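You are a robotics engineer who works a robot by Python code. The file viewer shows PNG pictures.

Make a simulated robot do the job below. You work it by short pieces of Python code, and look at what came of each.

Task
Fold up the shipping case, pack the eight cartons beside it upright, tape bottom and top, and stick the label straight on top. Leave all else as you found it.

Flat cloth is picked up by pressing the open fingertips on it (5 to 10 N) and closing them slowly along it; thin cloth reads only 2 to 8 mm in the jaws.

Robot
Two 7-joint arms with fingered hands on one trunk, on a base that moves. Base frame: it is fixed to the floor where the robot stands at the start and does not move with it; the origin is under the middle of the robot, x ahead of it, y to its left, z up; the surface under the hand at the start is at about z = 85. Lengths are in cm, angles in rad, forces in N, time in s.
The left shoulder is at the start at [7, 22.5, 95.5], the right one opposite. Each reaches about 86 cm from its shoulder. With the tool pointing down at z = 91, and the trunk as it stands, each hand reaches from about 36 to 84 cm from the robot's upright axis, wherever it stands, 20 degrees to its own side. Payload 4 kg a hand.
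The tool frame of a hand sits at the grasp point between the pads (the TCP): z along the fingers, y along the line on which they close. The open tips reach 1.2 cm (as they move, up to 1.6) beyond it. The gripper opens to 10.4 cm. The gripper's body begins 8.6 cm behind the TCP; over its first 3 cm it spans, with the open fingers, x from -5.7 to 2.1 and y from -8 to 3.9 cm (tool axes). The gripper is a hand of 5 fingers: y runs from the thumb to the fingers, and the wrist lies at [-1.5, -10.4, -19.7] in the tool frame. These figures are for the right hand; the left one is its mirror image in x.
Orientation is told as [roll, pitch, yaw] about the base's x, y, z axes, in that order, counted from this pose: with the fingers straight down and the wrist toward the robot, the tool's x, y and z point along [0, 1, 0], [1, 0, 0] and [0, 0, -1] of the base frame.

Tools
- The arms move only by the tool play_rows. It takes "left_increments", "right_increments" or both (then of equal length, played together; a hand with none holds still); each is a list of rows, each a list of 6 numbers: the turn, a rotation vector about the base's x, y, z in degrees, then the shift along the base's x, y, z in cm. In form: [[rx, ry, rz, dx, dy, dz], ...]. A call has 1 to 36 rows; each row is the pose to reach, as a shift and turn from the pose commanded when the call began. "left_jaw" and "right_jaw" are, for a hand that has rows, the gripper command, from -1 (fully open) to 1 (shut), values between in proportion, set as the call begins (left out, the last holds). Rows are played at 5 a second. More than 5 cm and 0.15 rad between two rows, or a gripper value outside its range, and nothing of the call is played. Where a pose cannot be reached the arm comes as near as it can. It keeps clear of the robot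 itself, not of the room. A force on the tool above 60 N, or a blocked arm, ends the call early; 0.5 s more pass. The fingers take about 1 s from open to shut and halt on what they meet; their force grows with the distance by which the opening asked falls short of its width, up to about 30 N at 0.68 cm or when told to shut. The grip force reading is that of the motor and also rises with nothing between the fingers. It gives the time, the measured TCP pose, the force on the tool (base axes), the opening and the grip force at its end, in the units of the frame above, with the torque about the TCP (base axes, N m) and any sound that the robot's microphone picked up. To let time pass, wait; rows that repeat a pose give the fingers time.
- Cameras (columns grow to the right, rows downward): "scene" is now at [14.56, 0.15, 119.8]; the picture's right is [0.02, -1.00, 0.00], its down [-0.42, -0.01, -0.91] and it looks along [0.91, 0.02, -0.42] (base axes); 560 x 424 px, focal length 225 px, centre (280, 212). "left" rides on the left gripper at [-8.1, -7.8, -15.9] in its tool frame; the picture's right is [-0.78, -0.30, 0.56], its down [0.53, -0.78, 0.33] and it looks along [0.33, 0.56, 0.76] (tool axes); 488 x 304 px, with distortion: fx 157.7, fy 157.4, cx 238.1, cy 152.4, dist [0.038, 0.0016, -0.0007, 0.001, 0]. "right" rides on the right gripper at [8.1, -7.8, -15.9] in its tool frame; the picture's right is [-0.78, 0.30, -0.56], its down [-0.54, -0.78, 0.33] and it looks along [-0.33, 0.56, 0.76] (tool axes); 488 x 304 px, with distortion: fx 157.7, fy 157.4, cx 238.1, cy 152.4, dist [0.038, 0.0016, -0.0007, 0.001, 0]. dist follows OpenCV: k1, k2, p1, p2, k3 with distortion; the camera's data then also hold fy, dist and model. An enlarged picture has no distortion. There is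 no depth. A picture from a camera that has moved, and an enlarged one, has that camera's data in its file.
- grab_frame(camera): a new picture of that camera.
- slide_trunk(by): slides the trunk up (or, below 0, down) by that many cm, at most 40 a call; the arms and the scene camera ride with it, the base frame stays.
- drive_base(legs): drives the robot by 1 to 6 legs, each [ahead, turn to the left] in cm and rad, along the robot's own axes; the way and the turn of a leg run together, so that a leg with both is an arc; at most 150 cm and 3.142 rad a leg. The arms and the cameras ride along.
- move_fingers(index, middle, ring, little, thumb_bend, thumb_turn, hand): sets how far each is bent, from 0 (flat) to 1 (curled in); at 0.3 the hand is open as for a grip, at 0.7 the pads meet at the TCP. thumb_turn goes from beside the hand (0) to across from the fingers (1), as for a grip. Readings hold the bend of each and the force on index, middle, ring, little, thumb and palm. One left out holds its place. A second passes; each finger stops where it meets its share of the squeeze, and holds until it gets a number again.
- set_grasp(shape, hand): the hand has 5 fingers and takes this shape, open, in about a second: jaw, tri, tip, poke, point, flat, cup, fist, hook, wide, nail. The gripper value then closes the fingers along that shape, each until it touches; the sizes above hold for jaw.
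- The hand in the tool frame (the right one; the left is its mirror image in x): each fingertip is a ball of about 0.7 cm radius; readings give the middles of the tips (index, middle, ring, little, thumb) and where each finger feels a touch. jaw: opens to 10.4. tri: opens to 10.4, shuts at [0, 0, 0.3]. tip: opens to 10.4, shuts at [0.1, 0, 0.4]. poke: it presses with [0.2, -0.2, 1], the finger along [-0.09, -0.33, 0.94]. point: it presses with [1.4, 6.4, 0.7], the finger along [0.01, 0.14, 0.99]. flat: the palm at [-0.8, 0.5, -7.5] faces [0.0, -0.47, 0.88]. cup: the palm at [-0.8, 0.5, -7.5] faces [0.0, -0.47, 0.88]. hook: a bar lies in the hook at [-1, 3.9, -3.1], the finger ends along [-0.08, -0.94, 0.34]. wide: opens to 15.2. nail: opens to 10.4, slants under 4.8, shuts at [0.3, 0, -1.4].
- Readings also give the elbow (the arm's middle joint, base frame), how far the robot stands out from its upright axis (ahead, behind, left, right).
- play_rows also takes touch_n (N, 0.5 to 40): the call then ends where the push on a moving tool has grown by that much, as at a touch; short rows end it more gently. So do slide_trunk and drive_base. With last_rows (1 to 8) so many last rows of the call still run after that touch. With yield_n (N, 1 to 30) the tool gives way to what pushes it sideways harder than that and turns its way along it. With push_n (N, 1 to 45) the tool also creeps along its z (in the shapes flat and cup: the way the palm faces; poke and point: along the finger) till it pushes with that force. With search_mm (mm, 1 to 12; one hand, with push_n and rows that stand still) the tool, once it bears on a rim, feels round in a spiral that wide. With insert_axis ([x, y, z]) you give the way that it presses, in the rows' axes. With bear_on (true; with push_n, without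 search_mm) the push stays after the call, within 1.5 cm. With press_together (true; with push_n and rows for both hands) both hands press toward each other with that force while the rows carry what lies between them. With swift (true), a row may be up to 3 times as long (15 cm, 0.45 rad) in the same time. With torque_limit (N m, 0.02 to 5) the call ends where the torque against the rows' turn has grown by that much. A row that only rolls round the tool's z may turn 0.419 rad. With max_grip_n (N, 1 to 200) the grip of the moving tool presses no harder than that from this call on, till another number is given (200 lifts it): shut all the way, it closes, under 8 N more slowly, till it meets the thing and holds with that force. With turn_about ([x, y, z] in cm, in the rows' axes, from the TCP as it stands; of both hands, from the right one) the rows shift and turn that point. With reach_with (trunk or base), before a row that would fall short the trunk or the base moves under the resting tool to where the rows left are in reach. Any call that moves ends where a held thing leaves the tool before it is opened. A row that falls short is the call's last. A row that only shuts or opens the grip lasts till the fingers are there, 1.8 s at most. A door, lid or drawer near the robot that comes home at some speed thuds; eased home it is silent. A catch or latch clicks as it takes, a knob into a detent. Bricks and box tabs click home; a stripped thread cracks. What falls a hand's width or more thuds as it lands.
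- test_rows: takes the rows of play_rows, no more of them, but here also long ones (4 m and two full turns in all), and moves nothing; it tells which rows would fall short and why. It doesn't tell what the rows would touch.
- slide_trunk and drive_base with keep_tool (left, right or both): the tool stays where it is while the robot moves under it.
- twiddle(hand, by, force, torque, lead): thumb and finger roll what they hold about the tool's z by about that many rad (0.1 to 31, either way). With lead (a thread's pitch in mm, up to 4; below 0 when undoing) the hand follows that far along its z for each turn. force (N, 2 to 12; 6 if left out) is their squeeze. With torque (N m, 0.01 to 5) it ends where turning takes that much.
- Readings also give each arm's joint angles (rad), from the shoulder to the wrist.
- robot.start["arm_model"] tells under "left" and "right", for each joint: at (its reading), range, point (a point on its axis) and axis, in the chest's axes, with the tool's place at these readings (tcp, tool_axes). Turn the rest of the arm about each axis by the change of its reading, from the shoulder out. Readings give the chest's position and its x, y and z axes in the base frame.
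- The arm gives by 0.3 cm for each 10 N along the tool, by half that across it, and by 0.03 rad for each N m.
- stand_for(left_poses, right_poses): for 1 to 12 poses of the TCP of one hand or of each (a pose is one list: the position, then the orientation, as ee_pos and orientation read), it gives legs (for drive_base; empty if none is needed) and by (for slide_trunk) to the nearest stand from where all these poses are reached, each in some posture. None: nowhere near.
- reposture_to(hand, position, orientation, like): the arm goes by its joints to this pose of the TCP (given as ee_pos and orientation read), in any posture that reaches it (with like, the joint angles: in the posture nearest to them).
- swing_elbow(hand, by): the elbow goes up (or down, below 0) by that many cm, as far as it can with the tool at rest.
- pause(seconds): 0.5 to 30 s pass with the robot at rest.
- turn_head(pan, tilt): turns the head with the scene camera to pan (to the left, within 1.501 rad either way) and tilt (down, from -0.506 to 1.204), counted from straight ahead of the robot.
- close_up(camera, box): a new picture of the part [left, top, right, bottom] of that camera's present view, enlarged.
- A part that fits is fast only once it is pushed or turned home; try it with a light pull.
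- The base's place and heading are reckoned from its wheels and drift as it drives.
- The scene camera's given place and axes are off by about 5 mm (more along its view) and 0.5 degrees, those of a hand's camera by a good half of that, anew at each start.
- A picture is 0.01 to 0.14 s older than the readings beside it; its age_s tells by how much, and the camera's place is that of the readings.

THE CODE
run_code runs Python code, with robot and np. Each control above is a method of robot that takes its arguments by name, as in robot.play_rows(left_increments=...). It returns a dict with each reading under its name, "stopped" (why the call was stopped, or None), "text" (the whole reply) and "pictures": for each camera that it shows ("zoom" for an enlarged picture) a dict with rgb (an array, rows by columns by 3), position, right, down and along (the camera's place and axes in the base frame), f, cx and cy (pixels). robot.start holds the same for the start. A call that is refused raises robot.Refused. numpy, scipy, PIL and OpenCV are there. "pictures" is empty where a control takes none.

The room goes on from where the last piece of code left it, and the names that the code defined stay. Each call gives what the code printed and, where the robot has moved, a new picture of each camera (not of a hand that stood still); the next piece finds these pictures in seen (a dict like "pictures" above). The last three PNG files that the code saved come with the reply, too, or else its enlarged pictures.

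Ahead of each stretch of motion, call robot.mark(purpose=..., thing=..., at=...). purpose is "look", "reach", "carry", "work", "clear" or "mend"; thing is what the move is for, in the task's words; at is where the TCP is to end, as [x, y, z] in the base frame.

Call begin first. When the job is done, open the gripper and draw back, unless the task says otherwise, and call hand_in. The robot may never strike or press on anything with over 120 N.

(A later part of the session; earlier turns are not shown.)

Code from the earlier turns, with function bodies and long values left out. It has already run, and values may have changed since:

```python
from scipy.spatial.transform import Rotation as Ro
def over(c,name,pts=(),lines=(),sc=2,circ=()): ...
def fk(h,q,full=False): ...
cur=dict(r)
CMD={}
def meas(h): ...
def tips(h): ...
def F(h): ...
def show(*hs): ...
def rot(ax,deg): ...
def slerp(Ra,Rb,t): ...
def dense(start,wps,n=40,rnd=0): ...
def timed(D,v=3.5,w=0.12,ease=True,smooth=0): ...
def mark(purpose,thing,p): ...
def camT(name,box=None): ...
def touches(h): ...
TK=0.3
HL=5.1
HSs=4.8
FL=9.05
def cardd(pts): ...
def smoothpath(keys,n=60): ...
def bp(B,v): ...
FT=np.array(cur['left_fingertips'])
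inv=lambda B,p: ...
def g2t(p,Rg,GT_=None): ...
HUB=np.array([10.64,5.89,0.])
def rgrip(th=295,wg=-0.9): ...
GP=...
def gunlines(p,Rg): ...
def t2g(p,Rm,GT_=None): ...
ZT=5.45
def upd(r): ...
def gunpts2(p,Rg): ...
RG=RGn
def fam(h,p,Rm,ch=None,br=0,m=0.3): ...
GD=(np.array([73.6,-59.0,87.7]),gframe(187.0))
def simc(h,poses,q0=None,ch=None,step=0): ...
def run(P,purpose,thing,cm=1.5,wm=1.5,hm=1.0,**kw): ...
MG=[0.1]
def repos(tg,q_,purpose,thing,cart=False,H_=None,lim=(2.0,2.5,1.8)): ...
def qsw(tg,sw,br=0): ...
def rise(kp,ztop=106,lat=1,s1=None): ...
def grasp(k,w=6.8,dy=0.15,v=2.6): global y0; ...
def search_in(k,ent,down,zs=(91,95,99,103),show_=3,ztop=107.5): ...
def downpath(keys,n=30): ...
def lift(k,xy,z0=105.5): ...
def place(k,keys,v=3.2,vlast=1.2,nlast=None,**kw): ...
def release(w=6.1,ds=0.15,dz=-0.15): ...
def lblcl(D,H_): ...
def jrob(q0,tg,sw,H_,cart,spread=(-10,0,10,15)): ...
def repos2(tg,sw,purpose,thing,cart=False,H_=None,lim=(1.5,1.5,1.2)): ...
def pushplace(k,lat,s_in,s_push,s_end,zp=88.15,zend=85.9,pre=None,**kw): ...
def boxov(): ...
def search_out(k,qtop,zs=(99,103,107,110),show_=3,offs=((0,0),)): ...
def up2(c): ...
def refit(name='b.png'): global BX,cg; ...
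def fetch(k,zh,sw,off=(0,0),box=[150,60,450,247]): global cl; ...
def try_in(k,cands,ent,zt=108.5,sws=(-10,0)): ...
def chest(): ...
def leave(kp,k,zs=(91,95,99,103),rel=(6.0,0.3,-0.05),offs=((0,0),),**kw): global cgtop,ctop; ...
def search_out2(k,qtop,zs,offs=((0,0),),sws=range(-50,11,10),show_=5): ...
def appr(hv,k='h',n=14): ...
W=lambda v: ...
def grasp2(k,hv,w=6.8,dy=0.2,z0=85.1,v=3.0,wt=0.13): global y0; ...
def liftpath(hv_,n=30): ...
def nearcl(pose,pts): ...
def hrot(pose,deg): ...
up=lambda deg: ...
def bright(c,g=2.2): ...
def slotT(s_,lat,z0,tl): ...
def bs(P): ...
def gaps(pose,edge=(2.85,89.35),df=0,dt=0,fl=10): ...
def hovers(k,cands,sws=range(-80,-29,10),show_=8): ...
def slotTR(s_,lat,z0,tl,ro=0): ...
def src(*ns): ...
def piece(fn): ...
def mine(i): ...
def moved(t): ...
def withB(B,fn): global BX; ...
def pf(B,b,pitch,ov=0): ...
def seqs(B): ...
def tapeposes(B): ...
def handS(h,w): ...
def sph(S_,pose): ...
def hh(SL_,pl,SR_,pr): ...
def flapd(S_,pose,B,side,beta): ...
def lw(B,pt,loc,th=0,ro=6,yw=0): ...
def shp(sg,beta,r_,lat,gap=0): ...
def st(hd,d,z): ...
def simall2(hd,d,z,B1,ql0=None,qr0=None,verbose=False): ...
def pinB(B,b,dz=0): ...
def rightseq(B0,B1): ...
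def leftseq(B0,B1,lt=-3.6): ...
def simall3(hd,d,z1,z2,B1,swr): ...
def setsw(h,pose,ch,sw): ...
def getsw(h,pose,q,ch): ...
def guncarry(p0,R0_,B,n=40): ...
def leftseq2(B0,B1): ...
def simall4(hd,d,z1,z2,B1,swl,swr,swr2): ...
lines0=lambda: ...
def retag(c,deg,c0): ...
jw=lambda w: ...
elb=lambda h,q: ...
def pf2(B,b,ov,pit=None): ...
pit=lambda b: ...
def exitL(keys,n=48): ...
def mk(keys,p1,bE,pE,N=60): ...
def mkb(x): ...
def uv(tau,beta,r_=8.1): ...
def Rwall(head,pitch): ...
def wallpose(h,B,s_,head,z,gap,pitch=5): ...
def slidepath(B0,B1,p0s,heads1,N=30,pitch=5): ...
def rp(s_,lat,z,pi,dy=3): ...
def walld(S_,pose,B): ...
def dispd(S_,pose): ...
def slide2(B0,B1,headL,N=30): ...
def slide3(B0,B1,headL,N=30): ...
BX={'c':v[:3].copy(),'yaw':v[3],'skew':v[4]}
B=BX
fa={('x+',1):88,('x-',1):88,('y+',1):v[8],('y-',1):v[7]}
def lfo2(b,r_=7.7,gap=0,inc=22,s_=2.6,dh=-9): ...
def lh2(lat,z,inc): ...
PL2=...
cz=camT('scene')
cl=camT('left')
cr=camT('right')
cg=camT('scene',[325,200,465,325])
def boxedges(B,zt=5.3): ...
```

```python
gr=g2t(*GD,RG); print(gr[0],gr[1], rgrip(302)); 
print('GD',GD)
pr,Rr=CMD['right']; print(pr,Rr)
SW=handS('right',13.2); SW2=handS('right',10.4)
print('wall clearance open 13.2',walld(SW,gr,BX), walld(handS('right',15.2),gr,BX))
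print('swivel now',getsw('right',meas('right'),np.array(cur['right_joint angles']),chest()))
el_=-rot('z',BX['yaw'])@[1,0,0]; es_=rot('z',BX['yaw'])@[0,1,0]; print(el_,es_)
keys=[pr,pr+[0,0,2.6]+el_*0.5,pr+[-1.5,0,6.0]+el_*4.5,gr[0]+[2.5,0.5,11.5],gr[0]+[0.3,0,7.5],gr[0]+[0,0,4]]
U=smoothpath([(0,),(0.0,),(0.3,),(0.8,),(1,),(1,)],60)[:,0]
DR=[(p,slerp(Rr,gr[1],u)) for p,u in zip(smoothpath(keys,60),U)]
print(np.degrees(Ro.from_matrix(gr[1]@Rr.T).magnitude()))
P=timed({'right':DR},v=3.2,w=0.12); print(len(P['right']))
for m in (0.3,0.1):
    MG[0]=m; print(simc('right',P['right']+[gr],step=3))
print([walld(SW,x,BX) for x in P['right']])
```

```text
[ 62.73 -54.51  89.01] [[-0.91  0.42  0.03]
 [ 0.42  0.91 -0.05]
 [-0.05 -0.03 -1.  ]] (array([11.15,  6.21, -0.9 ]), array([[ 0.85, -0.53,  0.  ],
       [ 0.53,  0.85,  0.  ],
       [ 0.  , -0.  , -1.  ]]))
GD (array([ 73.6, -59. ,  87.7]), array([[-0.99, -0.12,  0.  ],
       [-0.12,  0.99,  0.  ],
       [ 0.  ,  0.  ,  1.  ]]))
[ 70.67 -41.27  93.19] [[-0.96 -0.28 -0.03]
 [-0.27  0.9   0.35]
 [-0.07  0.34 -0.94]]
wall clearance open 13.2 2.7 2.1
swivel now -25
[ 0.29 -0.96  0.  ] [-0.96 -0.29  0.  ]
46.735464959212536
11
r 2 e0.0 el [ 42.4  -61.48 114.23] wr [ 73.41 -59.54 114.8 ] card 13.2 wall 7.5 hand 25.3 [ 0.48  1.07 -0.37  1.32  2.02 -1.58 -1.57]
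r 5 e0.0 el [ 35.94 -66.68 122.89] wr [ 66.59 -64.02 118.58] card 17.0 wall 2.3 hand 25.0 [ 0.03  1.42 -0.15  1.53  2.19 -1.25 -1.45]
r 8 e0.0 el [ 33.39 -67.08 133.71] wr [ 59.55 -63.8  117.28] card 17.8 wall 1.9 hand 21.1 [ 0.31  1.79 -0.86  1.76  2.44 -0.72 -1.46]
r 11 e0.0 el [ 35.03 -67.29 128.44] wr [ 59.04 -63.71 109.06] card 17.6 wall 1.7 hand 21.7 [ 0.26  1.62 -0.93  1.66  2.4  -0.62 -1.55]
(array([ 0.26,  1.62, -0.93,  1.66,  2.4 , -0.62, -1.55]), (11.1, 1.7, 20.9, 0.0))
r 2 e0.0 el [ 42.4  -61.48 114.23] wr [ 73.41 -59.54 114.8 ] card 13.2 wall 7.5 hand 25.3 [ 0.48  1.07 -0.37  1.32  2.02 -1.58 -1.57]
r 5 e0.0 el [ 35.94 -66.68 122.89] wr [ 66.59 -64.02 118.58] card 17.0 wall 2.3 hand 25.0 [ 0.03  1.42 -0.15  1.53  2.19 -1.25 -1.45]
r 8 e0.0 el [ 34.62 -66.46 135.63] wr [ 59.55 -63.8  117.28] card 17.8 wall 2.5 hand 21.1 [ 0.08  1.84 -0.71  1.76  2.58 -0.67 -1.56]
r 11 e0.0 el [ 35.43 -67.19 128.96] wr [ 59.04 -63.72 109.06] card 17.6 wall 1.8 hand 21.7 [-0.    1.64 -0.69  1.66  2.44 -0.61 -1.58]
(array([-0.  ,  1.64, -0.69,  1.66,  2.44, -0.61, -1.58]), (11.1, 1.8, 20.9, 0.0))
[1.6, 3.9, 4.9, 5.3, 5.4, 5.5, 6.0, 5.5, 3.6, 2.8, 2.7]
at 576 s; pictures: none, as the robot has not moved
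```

```python
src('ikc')
c,Rc=chest(); J=fk('right',np.array(cur['right_joint angles']),True)[2]@Rc.T+c; print(J[1],np.linalg.norm(J[3]-J[1]))
for m in (0.3,0.1):
    MG[0]=m; q,o=simc('right',P['right']+[gr]); C_=guncarry(gr[0],gr[1],BX); q,o=simc('right',C_,q0=q,step=8); print(o)
    TP=dense(C_[-1],tapeposes(BX),n=4); q,o=simc('right',TP,q0=q,step=4); print(o)
print([cardd(gunpts2(*t2g(*x,RG))).min().round(1) for x in TP[::2]])
```

```text
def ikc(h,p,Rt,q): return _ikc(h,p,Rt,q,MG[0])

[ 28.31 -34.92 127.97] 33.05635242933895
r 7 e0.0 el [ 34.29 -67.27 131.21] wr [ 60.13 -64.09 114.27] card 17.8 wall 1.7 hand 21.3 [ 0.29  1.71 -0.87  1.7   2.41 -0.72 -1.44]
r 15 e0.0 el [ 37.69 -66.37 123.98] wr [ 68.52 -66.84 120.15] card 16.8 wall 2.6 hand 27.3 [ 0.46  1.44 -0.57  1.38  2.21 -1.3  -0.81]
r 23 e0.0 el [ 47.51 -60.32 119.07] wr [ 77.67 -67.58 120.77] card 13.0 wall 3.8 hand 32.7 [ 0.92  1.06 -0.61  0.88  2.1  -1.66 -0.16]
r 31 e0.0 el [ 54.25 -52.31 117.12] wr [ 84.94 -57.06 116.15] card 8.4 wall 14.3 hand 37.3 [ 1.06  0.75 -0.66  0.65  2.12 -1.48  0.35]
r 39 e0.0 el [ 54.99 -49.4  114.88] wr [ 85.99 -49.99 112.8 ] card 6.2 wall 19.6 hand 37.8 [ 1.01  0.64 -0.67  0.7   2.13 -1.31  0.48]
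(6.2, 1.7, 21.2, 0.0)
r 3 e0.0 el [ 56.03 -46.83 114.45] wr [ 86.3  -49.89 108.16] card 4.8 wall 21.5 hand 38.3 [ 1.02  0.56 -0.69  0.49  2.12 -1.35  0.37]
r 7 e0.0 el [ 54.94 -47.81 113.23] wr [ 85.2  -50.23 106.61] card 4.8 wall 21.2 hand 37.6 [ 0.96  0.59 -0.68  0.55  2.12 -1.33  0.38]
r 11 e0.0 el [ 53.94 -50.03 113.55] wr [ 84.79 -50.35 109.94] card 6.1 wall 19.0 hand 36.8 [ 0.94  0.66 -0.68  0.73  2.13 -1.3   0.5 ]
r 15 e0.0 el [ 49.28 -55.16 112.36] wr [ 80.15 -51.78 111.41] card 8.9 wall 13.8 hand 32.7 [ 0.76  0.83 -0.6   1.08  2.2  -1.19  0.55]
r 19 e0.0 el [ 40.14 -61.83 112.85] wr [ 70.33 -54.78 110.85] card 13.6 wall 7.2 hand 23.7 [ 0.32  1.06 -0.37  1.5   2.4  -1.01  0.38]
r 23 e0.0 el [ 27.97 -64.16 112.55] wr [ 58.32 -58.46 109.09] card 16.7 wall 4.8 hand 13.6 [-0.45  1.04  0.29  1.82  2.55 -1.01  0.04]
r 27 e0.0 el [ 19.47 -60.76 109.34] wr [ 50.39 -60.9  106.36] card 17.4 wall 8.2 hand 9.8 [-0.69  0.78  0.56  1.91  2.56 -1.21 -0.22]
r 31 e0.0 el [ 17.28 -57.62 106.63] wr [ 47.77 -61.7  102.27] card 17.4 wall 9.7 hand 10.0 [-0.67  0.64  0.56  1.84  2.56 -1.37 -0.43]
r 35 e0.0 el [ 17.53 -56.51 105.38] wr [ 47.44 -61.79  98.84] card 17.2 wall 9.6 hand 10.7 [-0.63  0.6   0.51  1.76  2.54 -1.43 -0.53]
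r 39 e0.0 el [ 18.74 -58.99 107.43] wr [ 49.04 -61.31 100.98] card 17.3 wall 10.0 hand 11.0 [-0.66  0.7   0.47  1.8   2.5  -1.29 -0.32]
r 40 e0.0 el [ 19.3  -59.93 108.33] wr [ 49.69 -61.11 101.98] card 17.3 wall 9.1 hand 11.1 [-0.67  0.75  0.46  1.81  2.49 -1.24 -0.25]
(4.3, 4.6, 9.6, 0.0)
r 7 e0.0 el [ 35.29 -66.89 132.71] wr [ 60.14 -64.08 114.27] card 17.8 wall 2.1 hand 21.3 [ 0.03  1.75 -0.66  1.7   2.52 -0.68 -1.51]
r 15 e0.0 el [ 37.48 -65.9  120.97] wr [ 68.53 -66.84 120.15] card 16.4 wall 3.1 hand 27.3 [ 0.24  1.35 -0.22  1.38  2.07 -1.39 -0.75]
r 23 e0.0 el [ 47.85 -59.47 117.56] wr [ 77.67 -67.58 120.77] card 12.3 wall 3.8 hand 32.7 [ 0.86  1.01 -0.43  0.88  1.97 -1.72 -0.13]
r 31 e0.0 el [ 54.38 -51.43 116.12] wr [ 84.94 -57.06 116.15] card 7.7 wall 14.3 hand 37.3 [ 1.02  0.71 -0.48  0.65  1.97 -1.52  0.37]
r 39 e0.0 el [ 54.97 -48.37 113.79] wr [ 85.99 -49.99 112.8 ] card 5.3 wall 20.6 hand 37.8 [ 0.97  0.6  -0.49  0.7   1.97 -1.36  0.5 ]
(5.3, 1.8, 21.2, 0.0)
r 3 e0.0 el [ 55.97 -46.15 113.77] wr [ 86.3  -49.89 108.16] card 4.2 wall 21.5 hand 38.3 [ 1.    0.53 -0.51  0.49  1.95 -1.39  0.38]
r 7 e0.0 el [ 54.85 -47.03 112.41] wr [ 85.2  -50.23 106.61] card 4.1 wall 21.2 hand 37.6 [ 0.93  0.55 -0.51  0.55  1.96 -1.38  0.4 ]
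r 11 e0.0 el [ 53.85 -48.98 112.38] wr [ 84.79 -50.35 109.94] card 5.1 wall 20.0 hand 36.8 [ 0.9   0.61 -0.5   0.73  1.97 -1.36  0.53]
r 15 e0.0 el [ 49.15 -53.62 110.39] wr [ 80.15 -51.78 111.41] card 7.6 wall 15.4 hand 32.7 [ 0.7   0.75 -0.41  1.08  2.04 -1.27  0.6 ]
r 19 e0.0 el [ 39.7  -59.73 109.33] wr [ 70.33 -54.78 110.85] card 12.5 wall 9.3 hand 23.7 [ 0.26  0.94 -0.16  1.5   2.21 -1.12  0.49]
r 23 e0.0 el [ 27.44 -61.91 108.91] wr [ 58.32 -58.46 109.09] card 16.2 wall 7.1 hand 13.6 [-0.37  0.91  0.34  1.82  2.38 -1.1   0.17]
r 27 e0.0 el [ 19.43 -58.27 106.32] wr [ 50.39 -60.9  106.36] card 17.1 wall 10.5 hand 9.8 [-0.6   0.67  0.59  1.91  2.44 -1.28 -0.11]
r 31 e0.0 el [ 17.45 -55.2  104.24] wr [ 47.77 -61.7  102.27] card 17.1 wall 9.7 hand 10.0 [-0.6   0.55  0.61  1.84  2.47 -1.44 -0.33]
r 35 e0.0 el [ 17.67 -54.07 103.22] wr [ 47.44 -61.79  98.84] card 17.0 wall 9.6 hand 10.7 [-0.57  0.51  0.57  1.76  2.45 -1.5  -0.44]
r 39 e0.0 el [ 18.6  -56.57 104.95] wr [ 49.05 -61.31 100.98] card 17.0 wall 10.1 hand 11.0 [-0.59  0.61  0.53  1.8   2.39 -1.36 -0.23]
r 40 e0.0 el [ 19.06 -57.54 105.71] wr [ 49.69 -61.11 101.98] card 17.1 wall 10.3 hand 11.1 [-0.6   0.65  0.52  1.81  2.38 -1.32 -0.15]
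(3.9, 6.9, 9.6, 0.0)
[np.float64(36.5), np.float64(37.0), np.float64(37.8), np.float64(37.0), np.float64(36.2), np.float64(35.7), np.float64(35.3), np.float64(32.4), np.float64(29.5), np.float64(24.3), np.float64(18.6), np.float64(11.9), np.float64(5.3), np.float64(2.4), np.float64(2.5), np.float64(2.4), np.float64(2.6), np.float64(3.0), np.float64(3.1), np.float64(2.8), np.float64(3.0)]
at 576 s; pictures: none, as the robot has not moved
```

```python
import re
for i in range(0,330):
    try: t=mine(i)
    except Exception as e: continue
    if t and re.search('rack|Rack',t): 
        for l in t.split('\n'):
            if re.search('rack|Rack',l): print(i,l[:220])
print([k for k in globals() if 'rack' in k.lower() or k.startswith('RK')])
cq=camT('left',[210,0,390,110]); over(bright(cq),'a.png')
cz=camT('scene',[440,150,560,424]); over(bright(cz),'b.png')
```

```text
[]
at 579 s; pictures: a.png, b.png
```

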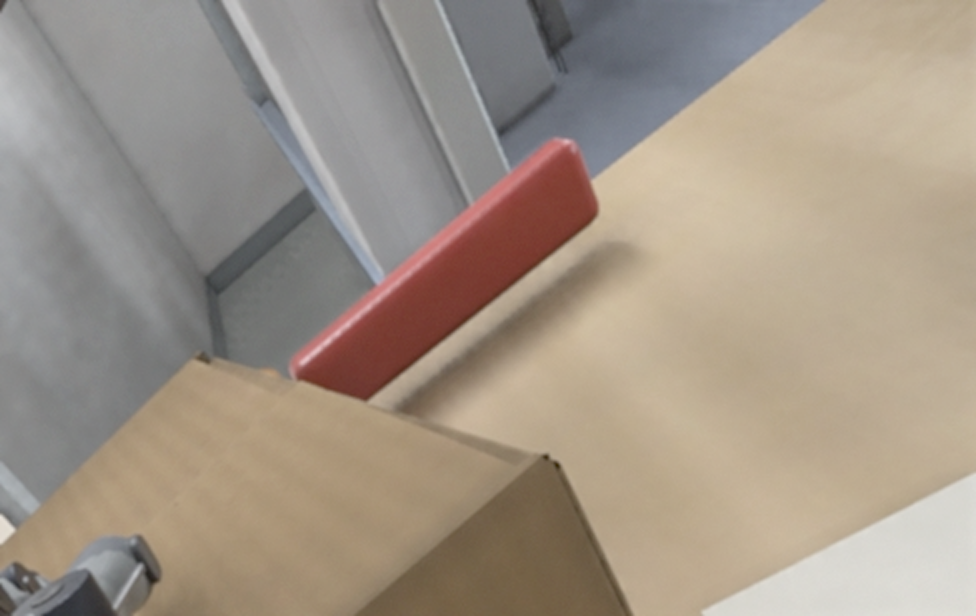

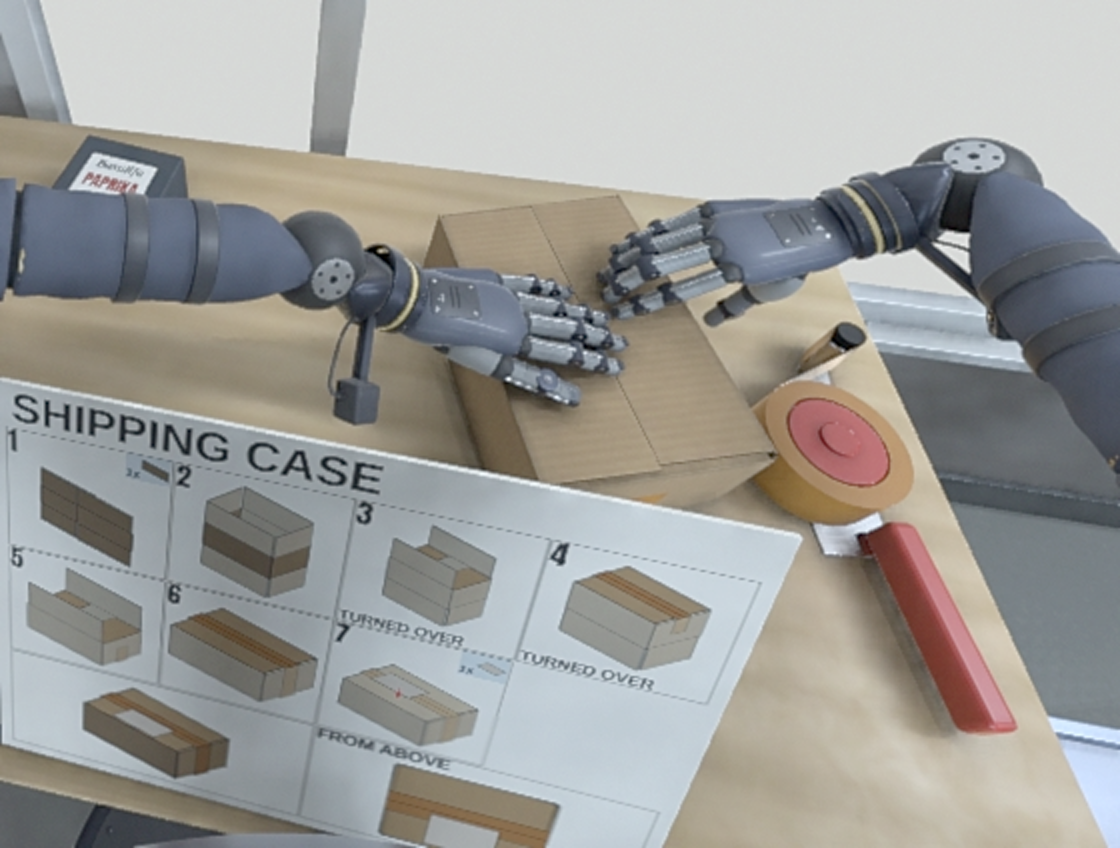

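```python
ch=chest()
def faml(h,pose,ch,m=0.1,stp=2):
    for f_ in fam(h,*pose,ch,0,m)[::stp]:
        J=fk(h,f_[3],True)[2]@ch[1].T+ch[0]; print(f_[0],J[3],'card %.1f'%f_[1],f_[3])
print('grip'); faml('right',gr,ch)
print('hover'); faml('right',P['right'][7],ch)
for sw in (-45,-60):
    q0=setsw('right',CMD['right'],ch,sw); print(sw,q0)
    for m in (0.3,0.1):
        MG[0]=m; print(simc('right',P['right']+[gr],q0=q0,step=3))
```

```text
grip
-180 [ 59.81 -33.97 117.97] card 4.1 [ 1.28  0.08  1.91  1.66 -1.   -1.87 -2.81]
-65 [ 32.17 -51.39  99.57] card 9.9 [-0.02  0.5   0.68  1.66  1.06 -1.81 -1.36]
-55 [ 30.45 -54.38 101.34] card 12.5 [-0.11  0.6   0.6   1.66  1.19 -1.69 -1.3 ]
-45 [ 29.16 -57.24 103.61] card 14.2 [-0.19  0.7   0.53  1.66  1.3  -1.57 -1.26]
-35 [ 28.35 -59.89 106.31] card 15.4 [-0.27  0.81  0.46  1.66  1.42 -1.44 -1.23]
-25 [ 28.02 -62.25 109.37] card 16.1 [-0.36  0.93  0.4   1.66  1.53 -1.31 -1.22]
-15 [ 28.2  -64.23 112.69] card 16.7 [-0.44  1.04  0.35  1.66  1.64 -1.18 -1.22]
-5 [ 28.88 -65.8  116.17] card 17.1 [-0.53  1.16  0.31  1.66  1.76 -1.04 -1.24]
5 [ 30.03 -66.88 119.71] card 17.3 [-0.64  1.28  0.29  1.66  1.9  -0.92 -1.28]
15 [ 31.63 -67.46 123.19] card 17.5 [-0.8   1.4   0.33  1.66  2.06 -0.79 -1.35]
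170 [ 60.73 -35.3  121.49] card 6.4 [ 1.39  0.12  2.02  1.66 -1.13 -1.76 -2.88]
hover
-55 [ 34.58 -58.05 105.2 ] card 12.9 [ 0.02  0.77  0.6   1.7   1.39 -1.86 -1.14]
-45 [ 32.91 -60.62 107.69] card 14.4 [-0.08  0.88  0.55  1.7   1.5  -1.73 -1.13]
-35 [ 31.63 -62.89 110.67] card 15.6 [-0.19  0.99  0.52  1.7   1.62 -1.6  -1.12]
-25 [ 30.78 -64.79 114.04] card 16.4 [-0.31  1.1   0.51  1.7   1.73 -1.46 -1.14]
-15 [ 30.4  -66.27 117.69] card 17.1 [-0.47  1.21  0.53  1.7   1.84 -1.33 -1.17]
-5 [ 30.48 -67.27 121.52] card 17.5 [-0.7   1.32  0.64  1.7   1.97 -1.2  -1.21]
100 [ 51.61 -50.58 145.43] card 17.5 [ 2.34  0.59  2.44  1.7  -2.17 -1.04 -2.71]
110 [ 54.02 -47.61 144.43] card 17.2 [ 2.24  0.49  2.37  1.7  -2.02 -1.15 -2.78]
120 [ 56.19 -44.73 142.79] card 16.6 [ 2.13  0.41  2.3   1.7  -1.89 -1.28 -2.83]
130 [ 58.04 -42.03 140.56] card 15.8 [ 2.03  0.33  2.22  1.7  -1.77 -1.41 -2.87]
140 [ 59.52 -39.6  137.81] card 14.8 [ 1.92  0.25  2.13  1.7  -1.66 -1.54 -2.89]
150 [ 60.59 -37.51 134.63] card 13.4 [ 1.81  0.19  2.03  1.7  -1.55 -1.68 -2.89]
160 [ 61.21 -35.81 131.11] card 11.8 [ 1.69  0.14  1.93  1.7  -1.44 -1.81 -2.88]
-45 [ 0.47  0.75 -0.12  1.15  1.72 -1.83 -1.73]
r 2 e0.0 el [ 42.8  -58.27 109.6 ] wr [ 73.41 -59.54 114.8 ] card 11.1 wall 10.7 hand 25.3 [ 0.41  0.88 -0.05  1.32  1.78 -1.77 -1.5 ]
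r 5 e0.0 el [ 36.16 -62.98 112.36] wr [ 66.58 -64.02 118.58] card 14.8 wall 6.0 hand 25.0 [ 0.06  1.06  0.22  1.53  1.78 -1.6  -1.29]
r 8 e0.0 el [ 29.06 -63.5  111.37] wr [ 59.56 -63.79 117.28] card 16.3 wall 5.5 hand 21.1 [-0.34  1.    0.55  1.76  1.59 -1.46 -1.08]
r 11 e0.0 el [ 28.04 -61.75 108.66] wr [ 59.04 -63.72 109.06] card 16.0 wall 7.3 hand 21.7 [-0.34  0.9   0.42  1.66  1.5  -1.34 -1.22]
(array([-0.34,  0.9 ,  0.42,  1.66,  1.5 , -1.34, -1.22]), (9.2, 4.9, 20.9, 0.0))
r 2 e0.0 el [ 42.9  -57.85 109.16] wr [ 73.41 -59.54 114.8 ] card 10.9 wall 11.1 hand 25.3 [ 0.41  0.86 -0.03  1.32  1.76 -1.79 -1.5 ]
r 5 e0.0 el [ 36.36 -62.45 111.54] wr [ 66.58 -64.02 118.58] card 14.5 wall 6.5 hand 25.0 [ 0.08  1.03  0.24  1.53  1.74 -1.64 -1.29]
r 8 e0.0 el [ 29.27 -62.92 110.43] wr [ 59.56 -63.79 117.28] card 16.1 wall 6.1 hand 21.1 [-0.31  0.97  0.55  1.76  1.56 -1.5  -1.08]
r 11 e0.0 el [ 28.12 -61.07 107.75] wr [ 59.04 -63.72 109.06] card 15.8 wall 7.7 hand 21.7 [-0.31  0.87  0.43  1.66  1.47 -1.38 -1.22]
(array([-0.31,  0.87,  0.43,  1.66,  1.47, -1.38, -1.22]), (9.0, 5.5, 20.9, 0.0))
-60 [ 0.46  0.71 -0.04  1.15  1.65 -1.88 -1.72]
r 2 e0.0 el [ 43.11 -57.06 108.39] wr [ 73.41 -59.54 114.8 ] card 10.4 wall 11.9 hand 25.3 [ 0.41  0.83  0.02  1.32  1.71 -1.83 -1.49]
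r 5 e0.0 el [ 36.78 -61.46 110.18] wr [ 66.58 -64.02 118.58] card 13.9 wall 7.4 hand 25.0 [ 0.1   0.97  0.28  1.53  1.69 -1.69 -1.28]
r 8 e0.0 el [ 29.72 -61.84 108.84] wr [ 59.56 -63.79 117.28] card 15.6 wall 7.2 hand 21.1 [-0.25  0.91  0.56  1.76  1.51 -1.56 -1.08]
r 11 e0.0 el [ 28.34 -59.85 106.26] wr [ 59.04 -63.72 109.06] card 15.4 wall 7.7 hand 21.7 [-0.27  0.81  0.47  1.66  1.41 -1.44 -1.23]
(array([-0.27,  0.81,  0.47,  1.66,  1.41, -1.44, -1.23]), (8.5, 6.3, 20.9, 0.0))
r 2 e0.0 el [ 43.24 -56.59 107.96] wr [ 73.41 -59.54 114.8 ] card 10.1 wall 11.9 hand 25.3 [ 0.41  0.81  0.05  1.32  1.68 -1.85 -1.49]
r 5 e0.0 el [ 37.05 -60.88 109.46] wr [ 66.58 -64.02 118.58] card 13.6 wall 7.4 hand 25.0 [ 0.12  0.94  0.3   1.53  1.65 -1.73 -1.28]
r 8 e0.0 el [ 30.02 -61.2  107.99] wr [ 59.56 -63.79 117.28] card 15.4 wall 7.6 hand 21.1 [-0.22  0.88  0.57  1.76  1.48 -1.6  -1.09]
r 11 e0.0 el [ 28.52 -59.15 105.48] wr [ 59.04 -63.72 109.06] card 15.1 wall 7.7 hand 21.7 [-0.25  0.78  0.48  1.66  1.38 -1.48 -1.24]
(array([-0.25,  0.78,  0.48,  1.66,  1.38, -1.48, -1.24]), (8.3, 6.3, 20.9, 0.0))
at 579 s; pictures: none, as the robot has not moved
```

```python
for sw in (-35,-40,-45):
    q0=setsw('right',CMD['right'],ch,sw); print(sw,q0,(fk('right',q0,True)[2]@Rc.T+c)[3])
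    for m in (0.3,0.1):
        MG[0]=m; q,o=simc('right',P['right']+[gr],q0=q0); print(' reach',o,q)
        q,o=simc('right',C_,q0=q); print(' carry',o,q)
        q,o=simc('right',TP,q0=q); print(' tape',o,q)
```

```text
-35 [ 0.49  0.84 -0.29  1.15  1.86 -1.74 -1.75] [ 44.59 -56.77 109.25]
 reach (10.4, 2.3, 20.9, 0.0) [-0.5   1.13  0.32  1.66  1.73 -1.08 -1.23]
 carry (5.7, 2.0, 21.2, 0.0) [ 0.98  0.62 -0.56  0.7   2.03 -1.34  0.49]
 tape (4.1, 5.5, 9.6, 0.0) [-0.65  0.72  0.48  1.81  2.46 -1.26 -0.22]
 reach (10.2, 2.7, 20.9, 0.0) [-0.47  1.09  0.33  1.66  1.69 -1.12 -1.22]
 carry (5.2, 2.3, 21.2, 0.0) [ 0.97  0.59 -0.47  0.7   1.94 -1.37  0.51]
 tape (3.8, 7.4, 9.6, 0.0) [-0.58  0.62  0.53  1.81  2.35 -1.34 -0.13]
-40 [ 0.48  0.8  -0.2   1.15  1.79 -1.78 -1.73] [ 44.6  -55.85 108.24]
 reach (9.8, 3.5, 20.9, 0.0) [-0.41  1.01  0.37  1.66  1.61 -1.22 -1.22]
 carry (5.6, 3.3, 21.2, 0.0) [ 0.98  0.61 -0.55  0.7   2.02 -1.34  0.5 ]
 tape (4.1, 5.7, 9.6, 0.0) [-0.64  0.71  0.49  1.81  2.44 -1.27 -0.2 ]
 reach (9.6, 4.0, 20.9, 0.0) [-0.39  0.97  0.38  1.66  1.57 -1.26 -1.21]
 carry (4.6, 3.3, 21.2, 0.0) [ 0.95  0.56 -0.36  0.7   1.85 -1.4   0.52]
 tape (3.5, 9.6, 9.6, 0.0) [-0.51  0.53  0.58  1.81  2.25 -1.43 -0.05]
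-45 [ 0.47  0.75 -0.12  1.15  1.72 -1.83 -1.73] [ 44.67 -54.86 107.29]
 reach (9.2, 4.9, 20.9, 0.0) [-0.34  0.9   0.42  1.66  1.5  -1.34 -1.22]
 carry (5.6, 3.3, 21.2, 0.0) [ 0.98  0.61 -0.55  0.7   2.02 -1.34  0.5 ]
 tape (4.1, 5.6, 9.6, 0.0) [-0.64  0.71  0.48  1.81  2.45 -1.27 -0.21]
 reach (9.0, 5.5, 20.9, 0.0) [-0.31  0.87  0.43  1.66  1.47 -1.38 -1.22]
 carry (3.9, 3.3, 21.2, 0.0) [ 0.94  0.52 -0.24  0.7   1.73 -1.44  0.53]
 tape (3.0, 9.6, 9.6, 0.0) [-0.43  0.43  0.65  1.81  2.15 -1.53  0.03]
at 579 s; pictures: none, as the robot has not moved
```

```python
mark('reach','tape gun',gr[0])
keepR=CMD['right']; keepL=CMD['left']
r=upd(robot.swing_elbow(hand='right',by=-3.6)); show()
print(r['text'][:300])
```

```text
l p [ 62.85 -26.15  90.67] err [-0.17 -0.25  0.45] 1.1deg F [ 0.16 -0.93  6.1 ] w 9.63 ff [2.2, 3.4, 0.0, 0.1, 0.0, 0.1] el [ 51.1   16.84 116.25] q [1.227, 0.143, -1.822, 1.456, 1.782, -0.319, -0.62]
r p [ 70.58 -40.89  94.09] err [-0.1   0.38  0.9 ] 2.1deg F [-0.35  0.36 16.  ] w 9.5 ff [9.3, 6.6, 0.0, 0.0, 0.0, 0.0] el [ 44.49 -55.3  107.03] q [0.461, 0.768, -0.126, 1.168, 1.778, -1.82, -1.71]
time: 580.5
left_ee_pos: [66.07, -16.49, 90.67]
left_orientation: [0.004, -0.334, -1.281]
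left_contact_force: [0.3, -0.9, 6.1]
left_torque: [-0.45, -0.15, -0.03]
left_width: 9.63
left_grip_force: 0.0
left_shape: flat
left_bend: [0.0, 0.0, 0.0, 0.0, 0.32, 0.0]
left_finger forces: [2.2, 3.4, 0.0, 0.1,
at 581 s; pictures: scene, left
```

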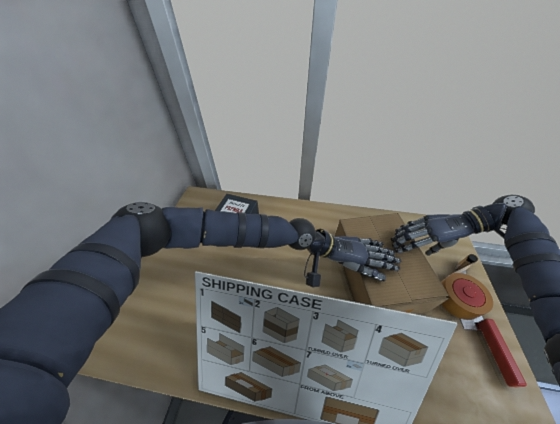

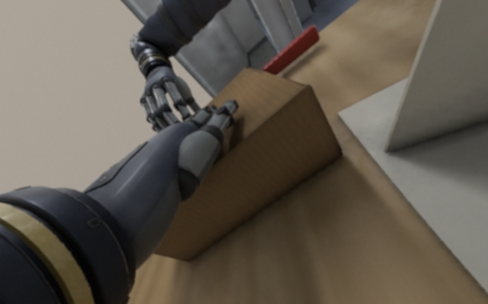

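```python
pr,Rr=CMD['right']
keys=[pr+[0,0,0.6],pr+[0,0,2.8]+el_*0.7,pr+[-1.5,0,5.8]+el_*4.7,gr[0]+[2.5,0.5,10.5],gr[0]+[0.3,0,7.2],gr[0]+[0,0,5]]
U=smoothpath([(0,),(0.0,),(0.3,),(0.8,),(1,),(1,)],60)[:,0]
DR=[(p,slerp(Rr,gr[1],u)) for p,u in zip(smoothpath(keys,60),U)]
Pr=[(pr+[0,0,0.1],Rr),(pr+[0,0,0.3],Rr)]+timed({'right':DR},v=3.0,w=0.12)['right']
PL=[lh2(1.25,z,10.5) for z in (4.6,4.3,4.1)]; PL+=[PL[-1]]*(len(Pr)-3)
P={'right':Pr,'left':PL}
print([walld(SW2,x,BX) for x in Pr])
r=run(P,'reach','tape gun')
print([None if t is None else inv(BX,t) for t in touches('left')])
cg=camT('scene',[325,200,525,380]); over(cg,'a.png',lines=gunlines(*GD)); cr=camT('right'); over(cr,'c.png',lines=gunlines(*GD))
```

```text
[-1.3, -1.1, 0.8, 2.8, 3.7, 3.8, 3.8, 4.4, 5.3, 4.6, 3.6, 3.4]
right 0.1 card/wall/hand/err (9.0, 5.0, 20.9, 0.0) q_end [-0.37  0.96  0.51  1.74  1.55 -1.4  -1.13] 
left 0.1 card/wall/hand/err (2.4, 18.3, 8.1, 0.0) q_end [ 1.22  0.12 -1.83  1.42  1.78 -0.33 -0.63] 
r p [ 62.96 -54.62  93.96] err [ 0.23 -0.11 -0.05] 0.6deg F [-0.37 -0.45  0.3 ] w 9.83 ff [0.1, 0.0, 0.0, 0.0, 0.0, 0.0] el [ 28.19 -63.3  110.79] q [-0.387, 0.97, 0.513, 1.744, 1.571, -1.377, -1.133]
l p [ 62.97 -26.11  90.41] err [-0.03 -0.25  0.9 ] 2.2deg F [-2.19 -1.09 11.5 ] w 9.63 ff [3.7, 7.1, 1.6, 0.0, 0.0, 0.1] el [ 50.48  17.55 115.67] q [1.204, 0.148, -1.806, 1.449, 1.789, -0.318, -0.654]
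[array([ 4.77, -0.35,  4.91]), array([2.72, 1.21, 4.93]), array([0.4 , 0.47, 5.04]), None, None]
at 587 s; pictures: scene, right, a.png, c.png
```

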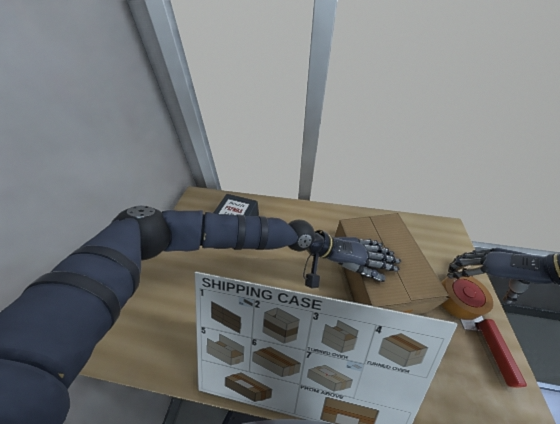

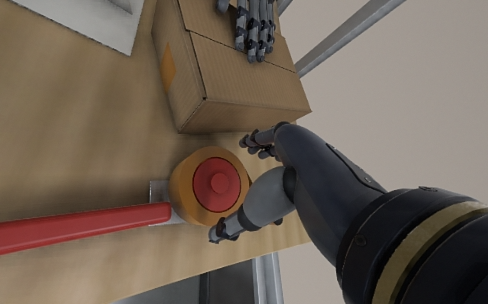

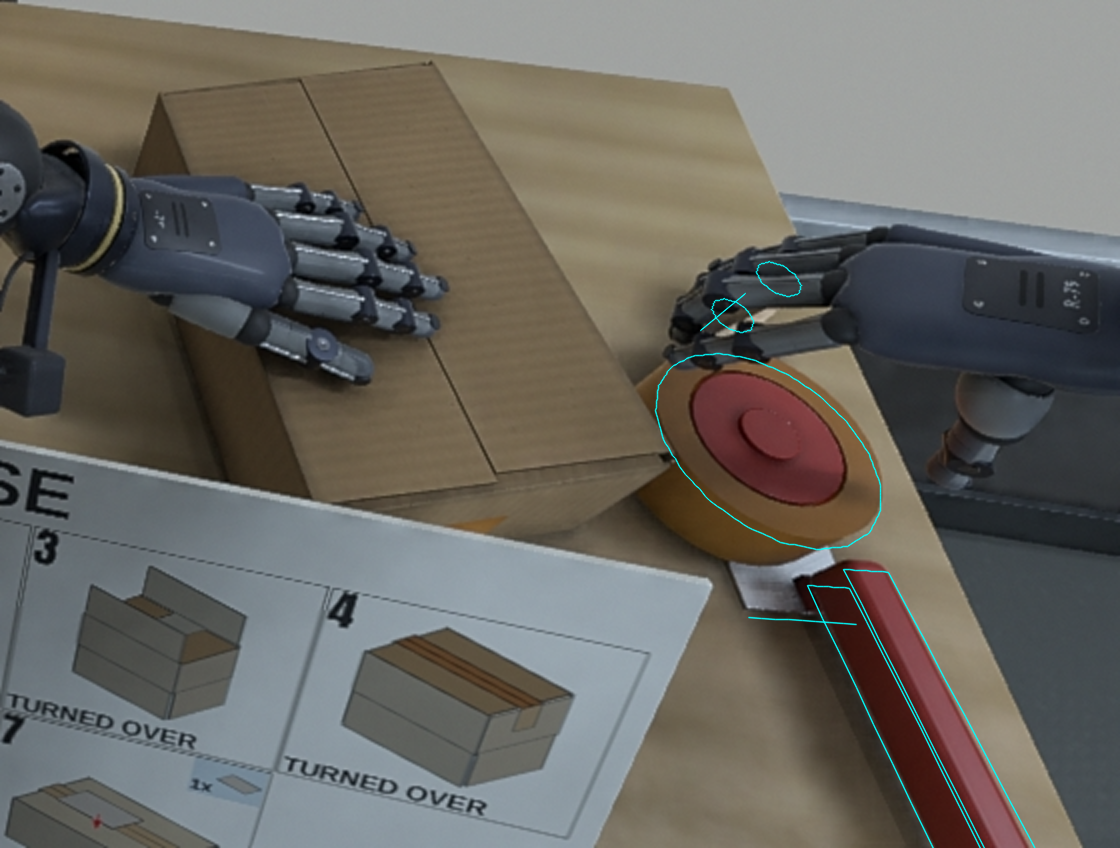

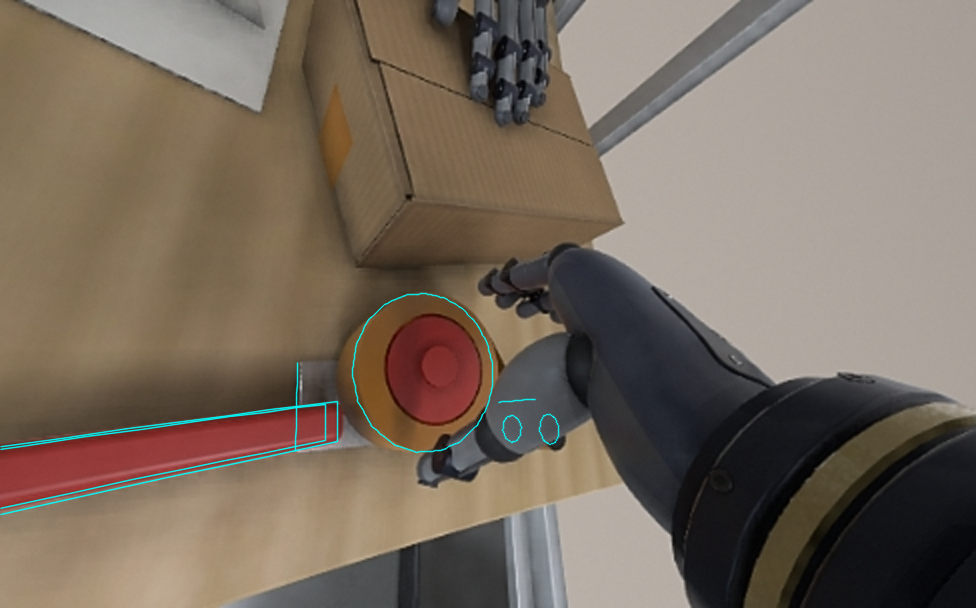

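```python
cg4=camT('scene',[425,245,555,400]); over(cg4,'a.png',lines=gunlines(*GD))
cq=camT('right',[130,120,290,250]); over(cq,'b.png',lines=gunlines(*GD))
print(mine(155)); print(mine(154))
```

```text
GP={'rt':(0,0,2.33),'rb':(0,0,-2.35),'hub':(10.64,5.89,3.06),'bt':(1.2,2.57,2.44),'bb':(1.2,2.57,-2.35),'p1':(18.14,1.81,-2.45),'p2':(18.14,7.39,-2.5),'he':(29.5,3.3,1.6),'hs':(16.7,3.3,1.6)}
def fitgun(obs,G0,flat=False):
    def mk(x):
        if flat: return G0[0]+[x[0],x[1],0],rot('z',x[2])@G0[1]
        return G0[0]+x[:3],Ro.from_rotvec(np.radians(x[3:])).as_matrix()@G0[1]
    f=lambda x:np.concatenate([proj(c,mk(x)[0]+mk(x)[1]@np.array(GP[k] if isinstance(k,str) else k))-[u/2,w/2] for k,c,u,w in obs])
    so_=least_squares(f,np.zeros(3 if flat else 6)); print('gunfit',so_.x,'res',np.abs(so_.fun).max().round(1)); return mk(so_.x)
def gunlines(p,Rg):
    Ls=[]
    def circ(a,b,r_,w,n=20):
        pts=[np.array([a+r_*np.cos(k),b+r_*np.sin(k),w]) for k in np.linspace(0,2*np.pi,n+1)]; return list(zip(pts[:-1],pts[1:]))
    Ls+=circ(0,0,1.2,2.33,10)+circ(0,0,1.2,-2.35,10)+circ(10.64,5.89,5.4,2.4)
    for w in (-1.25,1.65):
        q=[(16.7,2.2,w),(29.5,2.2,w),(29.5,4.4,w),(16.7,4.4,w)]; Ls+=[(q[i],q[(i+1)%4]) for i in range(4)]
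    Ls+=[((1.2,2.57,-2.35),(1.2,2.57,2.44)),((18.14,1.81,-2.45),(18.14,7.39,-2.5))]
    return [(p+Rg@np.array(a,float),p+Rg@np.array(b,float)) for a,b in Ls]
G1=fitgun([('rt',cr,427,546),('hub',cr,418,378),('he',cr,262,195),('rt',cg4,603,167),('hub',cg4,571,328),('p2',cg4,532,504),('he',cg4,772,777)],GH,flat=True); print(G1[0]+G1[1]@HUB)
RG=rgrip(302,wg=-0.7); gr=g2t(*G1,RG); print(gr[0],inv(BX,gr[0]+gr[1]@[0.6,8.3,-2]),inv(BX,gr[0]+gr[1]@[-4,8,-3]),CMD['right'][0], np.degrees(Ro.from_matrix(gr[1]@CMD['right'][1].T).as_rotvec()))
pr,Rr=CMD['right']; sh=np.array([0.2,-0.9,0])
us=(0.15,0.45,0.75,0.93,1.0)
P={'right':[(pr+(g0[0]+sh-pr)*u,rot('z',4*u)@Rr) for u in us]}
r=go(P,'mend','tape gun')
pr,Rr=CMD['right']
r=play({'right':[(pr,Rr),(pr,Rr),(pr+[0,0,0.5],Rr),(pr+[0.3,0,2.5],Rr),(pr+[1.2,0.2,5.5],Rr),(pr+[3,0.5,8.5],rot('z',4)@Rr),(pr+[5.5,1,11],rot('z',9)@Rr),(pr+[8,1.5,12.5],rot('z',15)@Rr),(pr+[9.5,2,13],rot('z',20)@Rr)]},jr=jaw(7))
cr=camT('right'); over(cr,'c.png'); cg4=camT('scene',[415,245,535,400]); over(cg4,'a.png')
at 587 s; pictures: a.png, b.png
```

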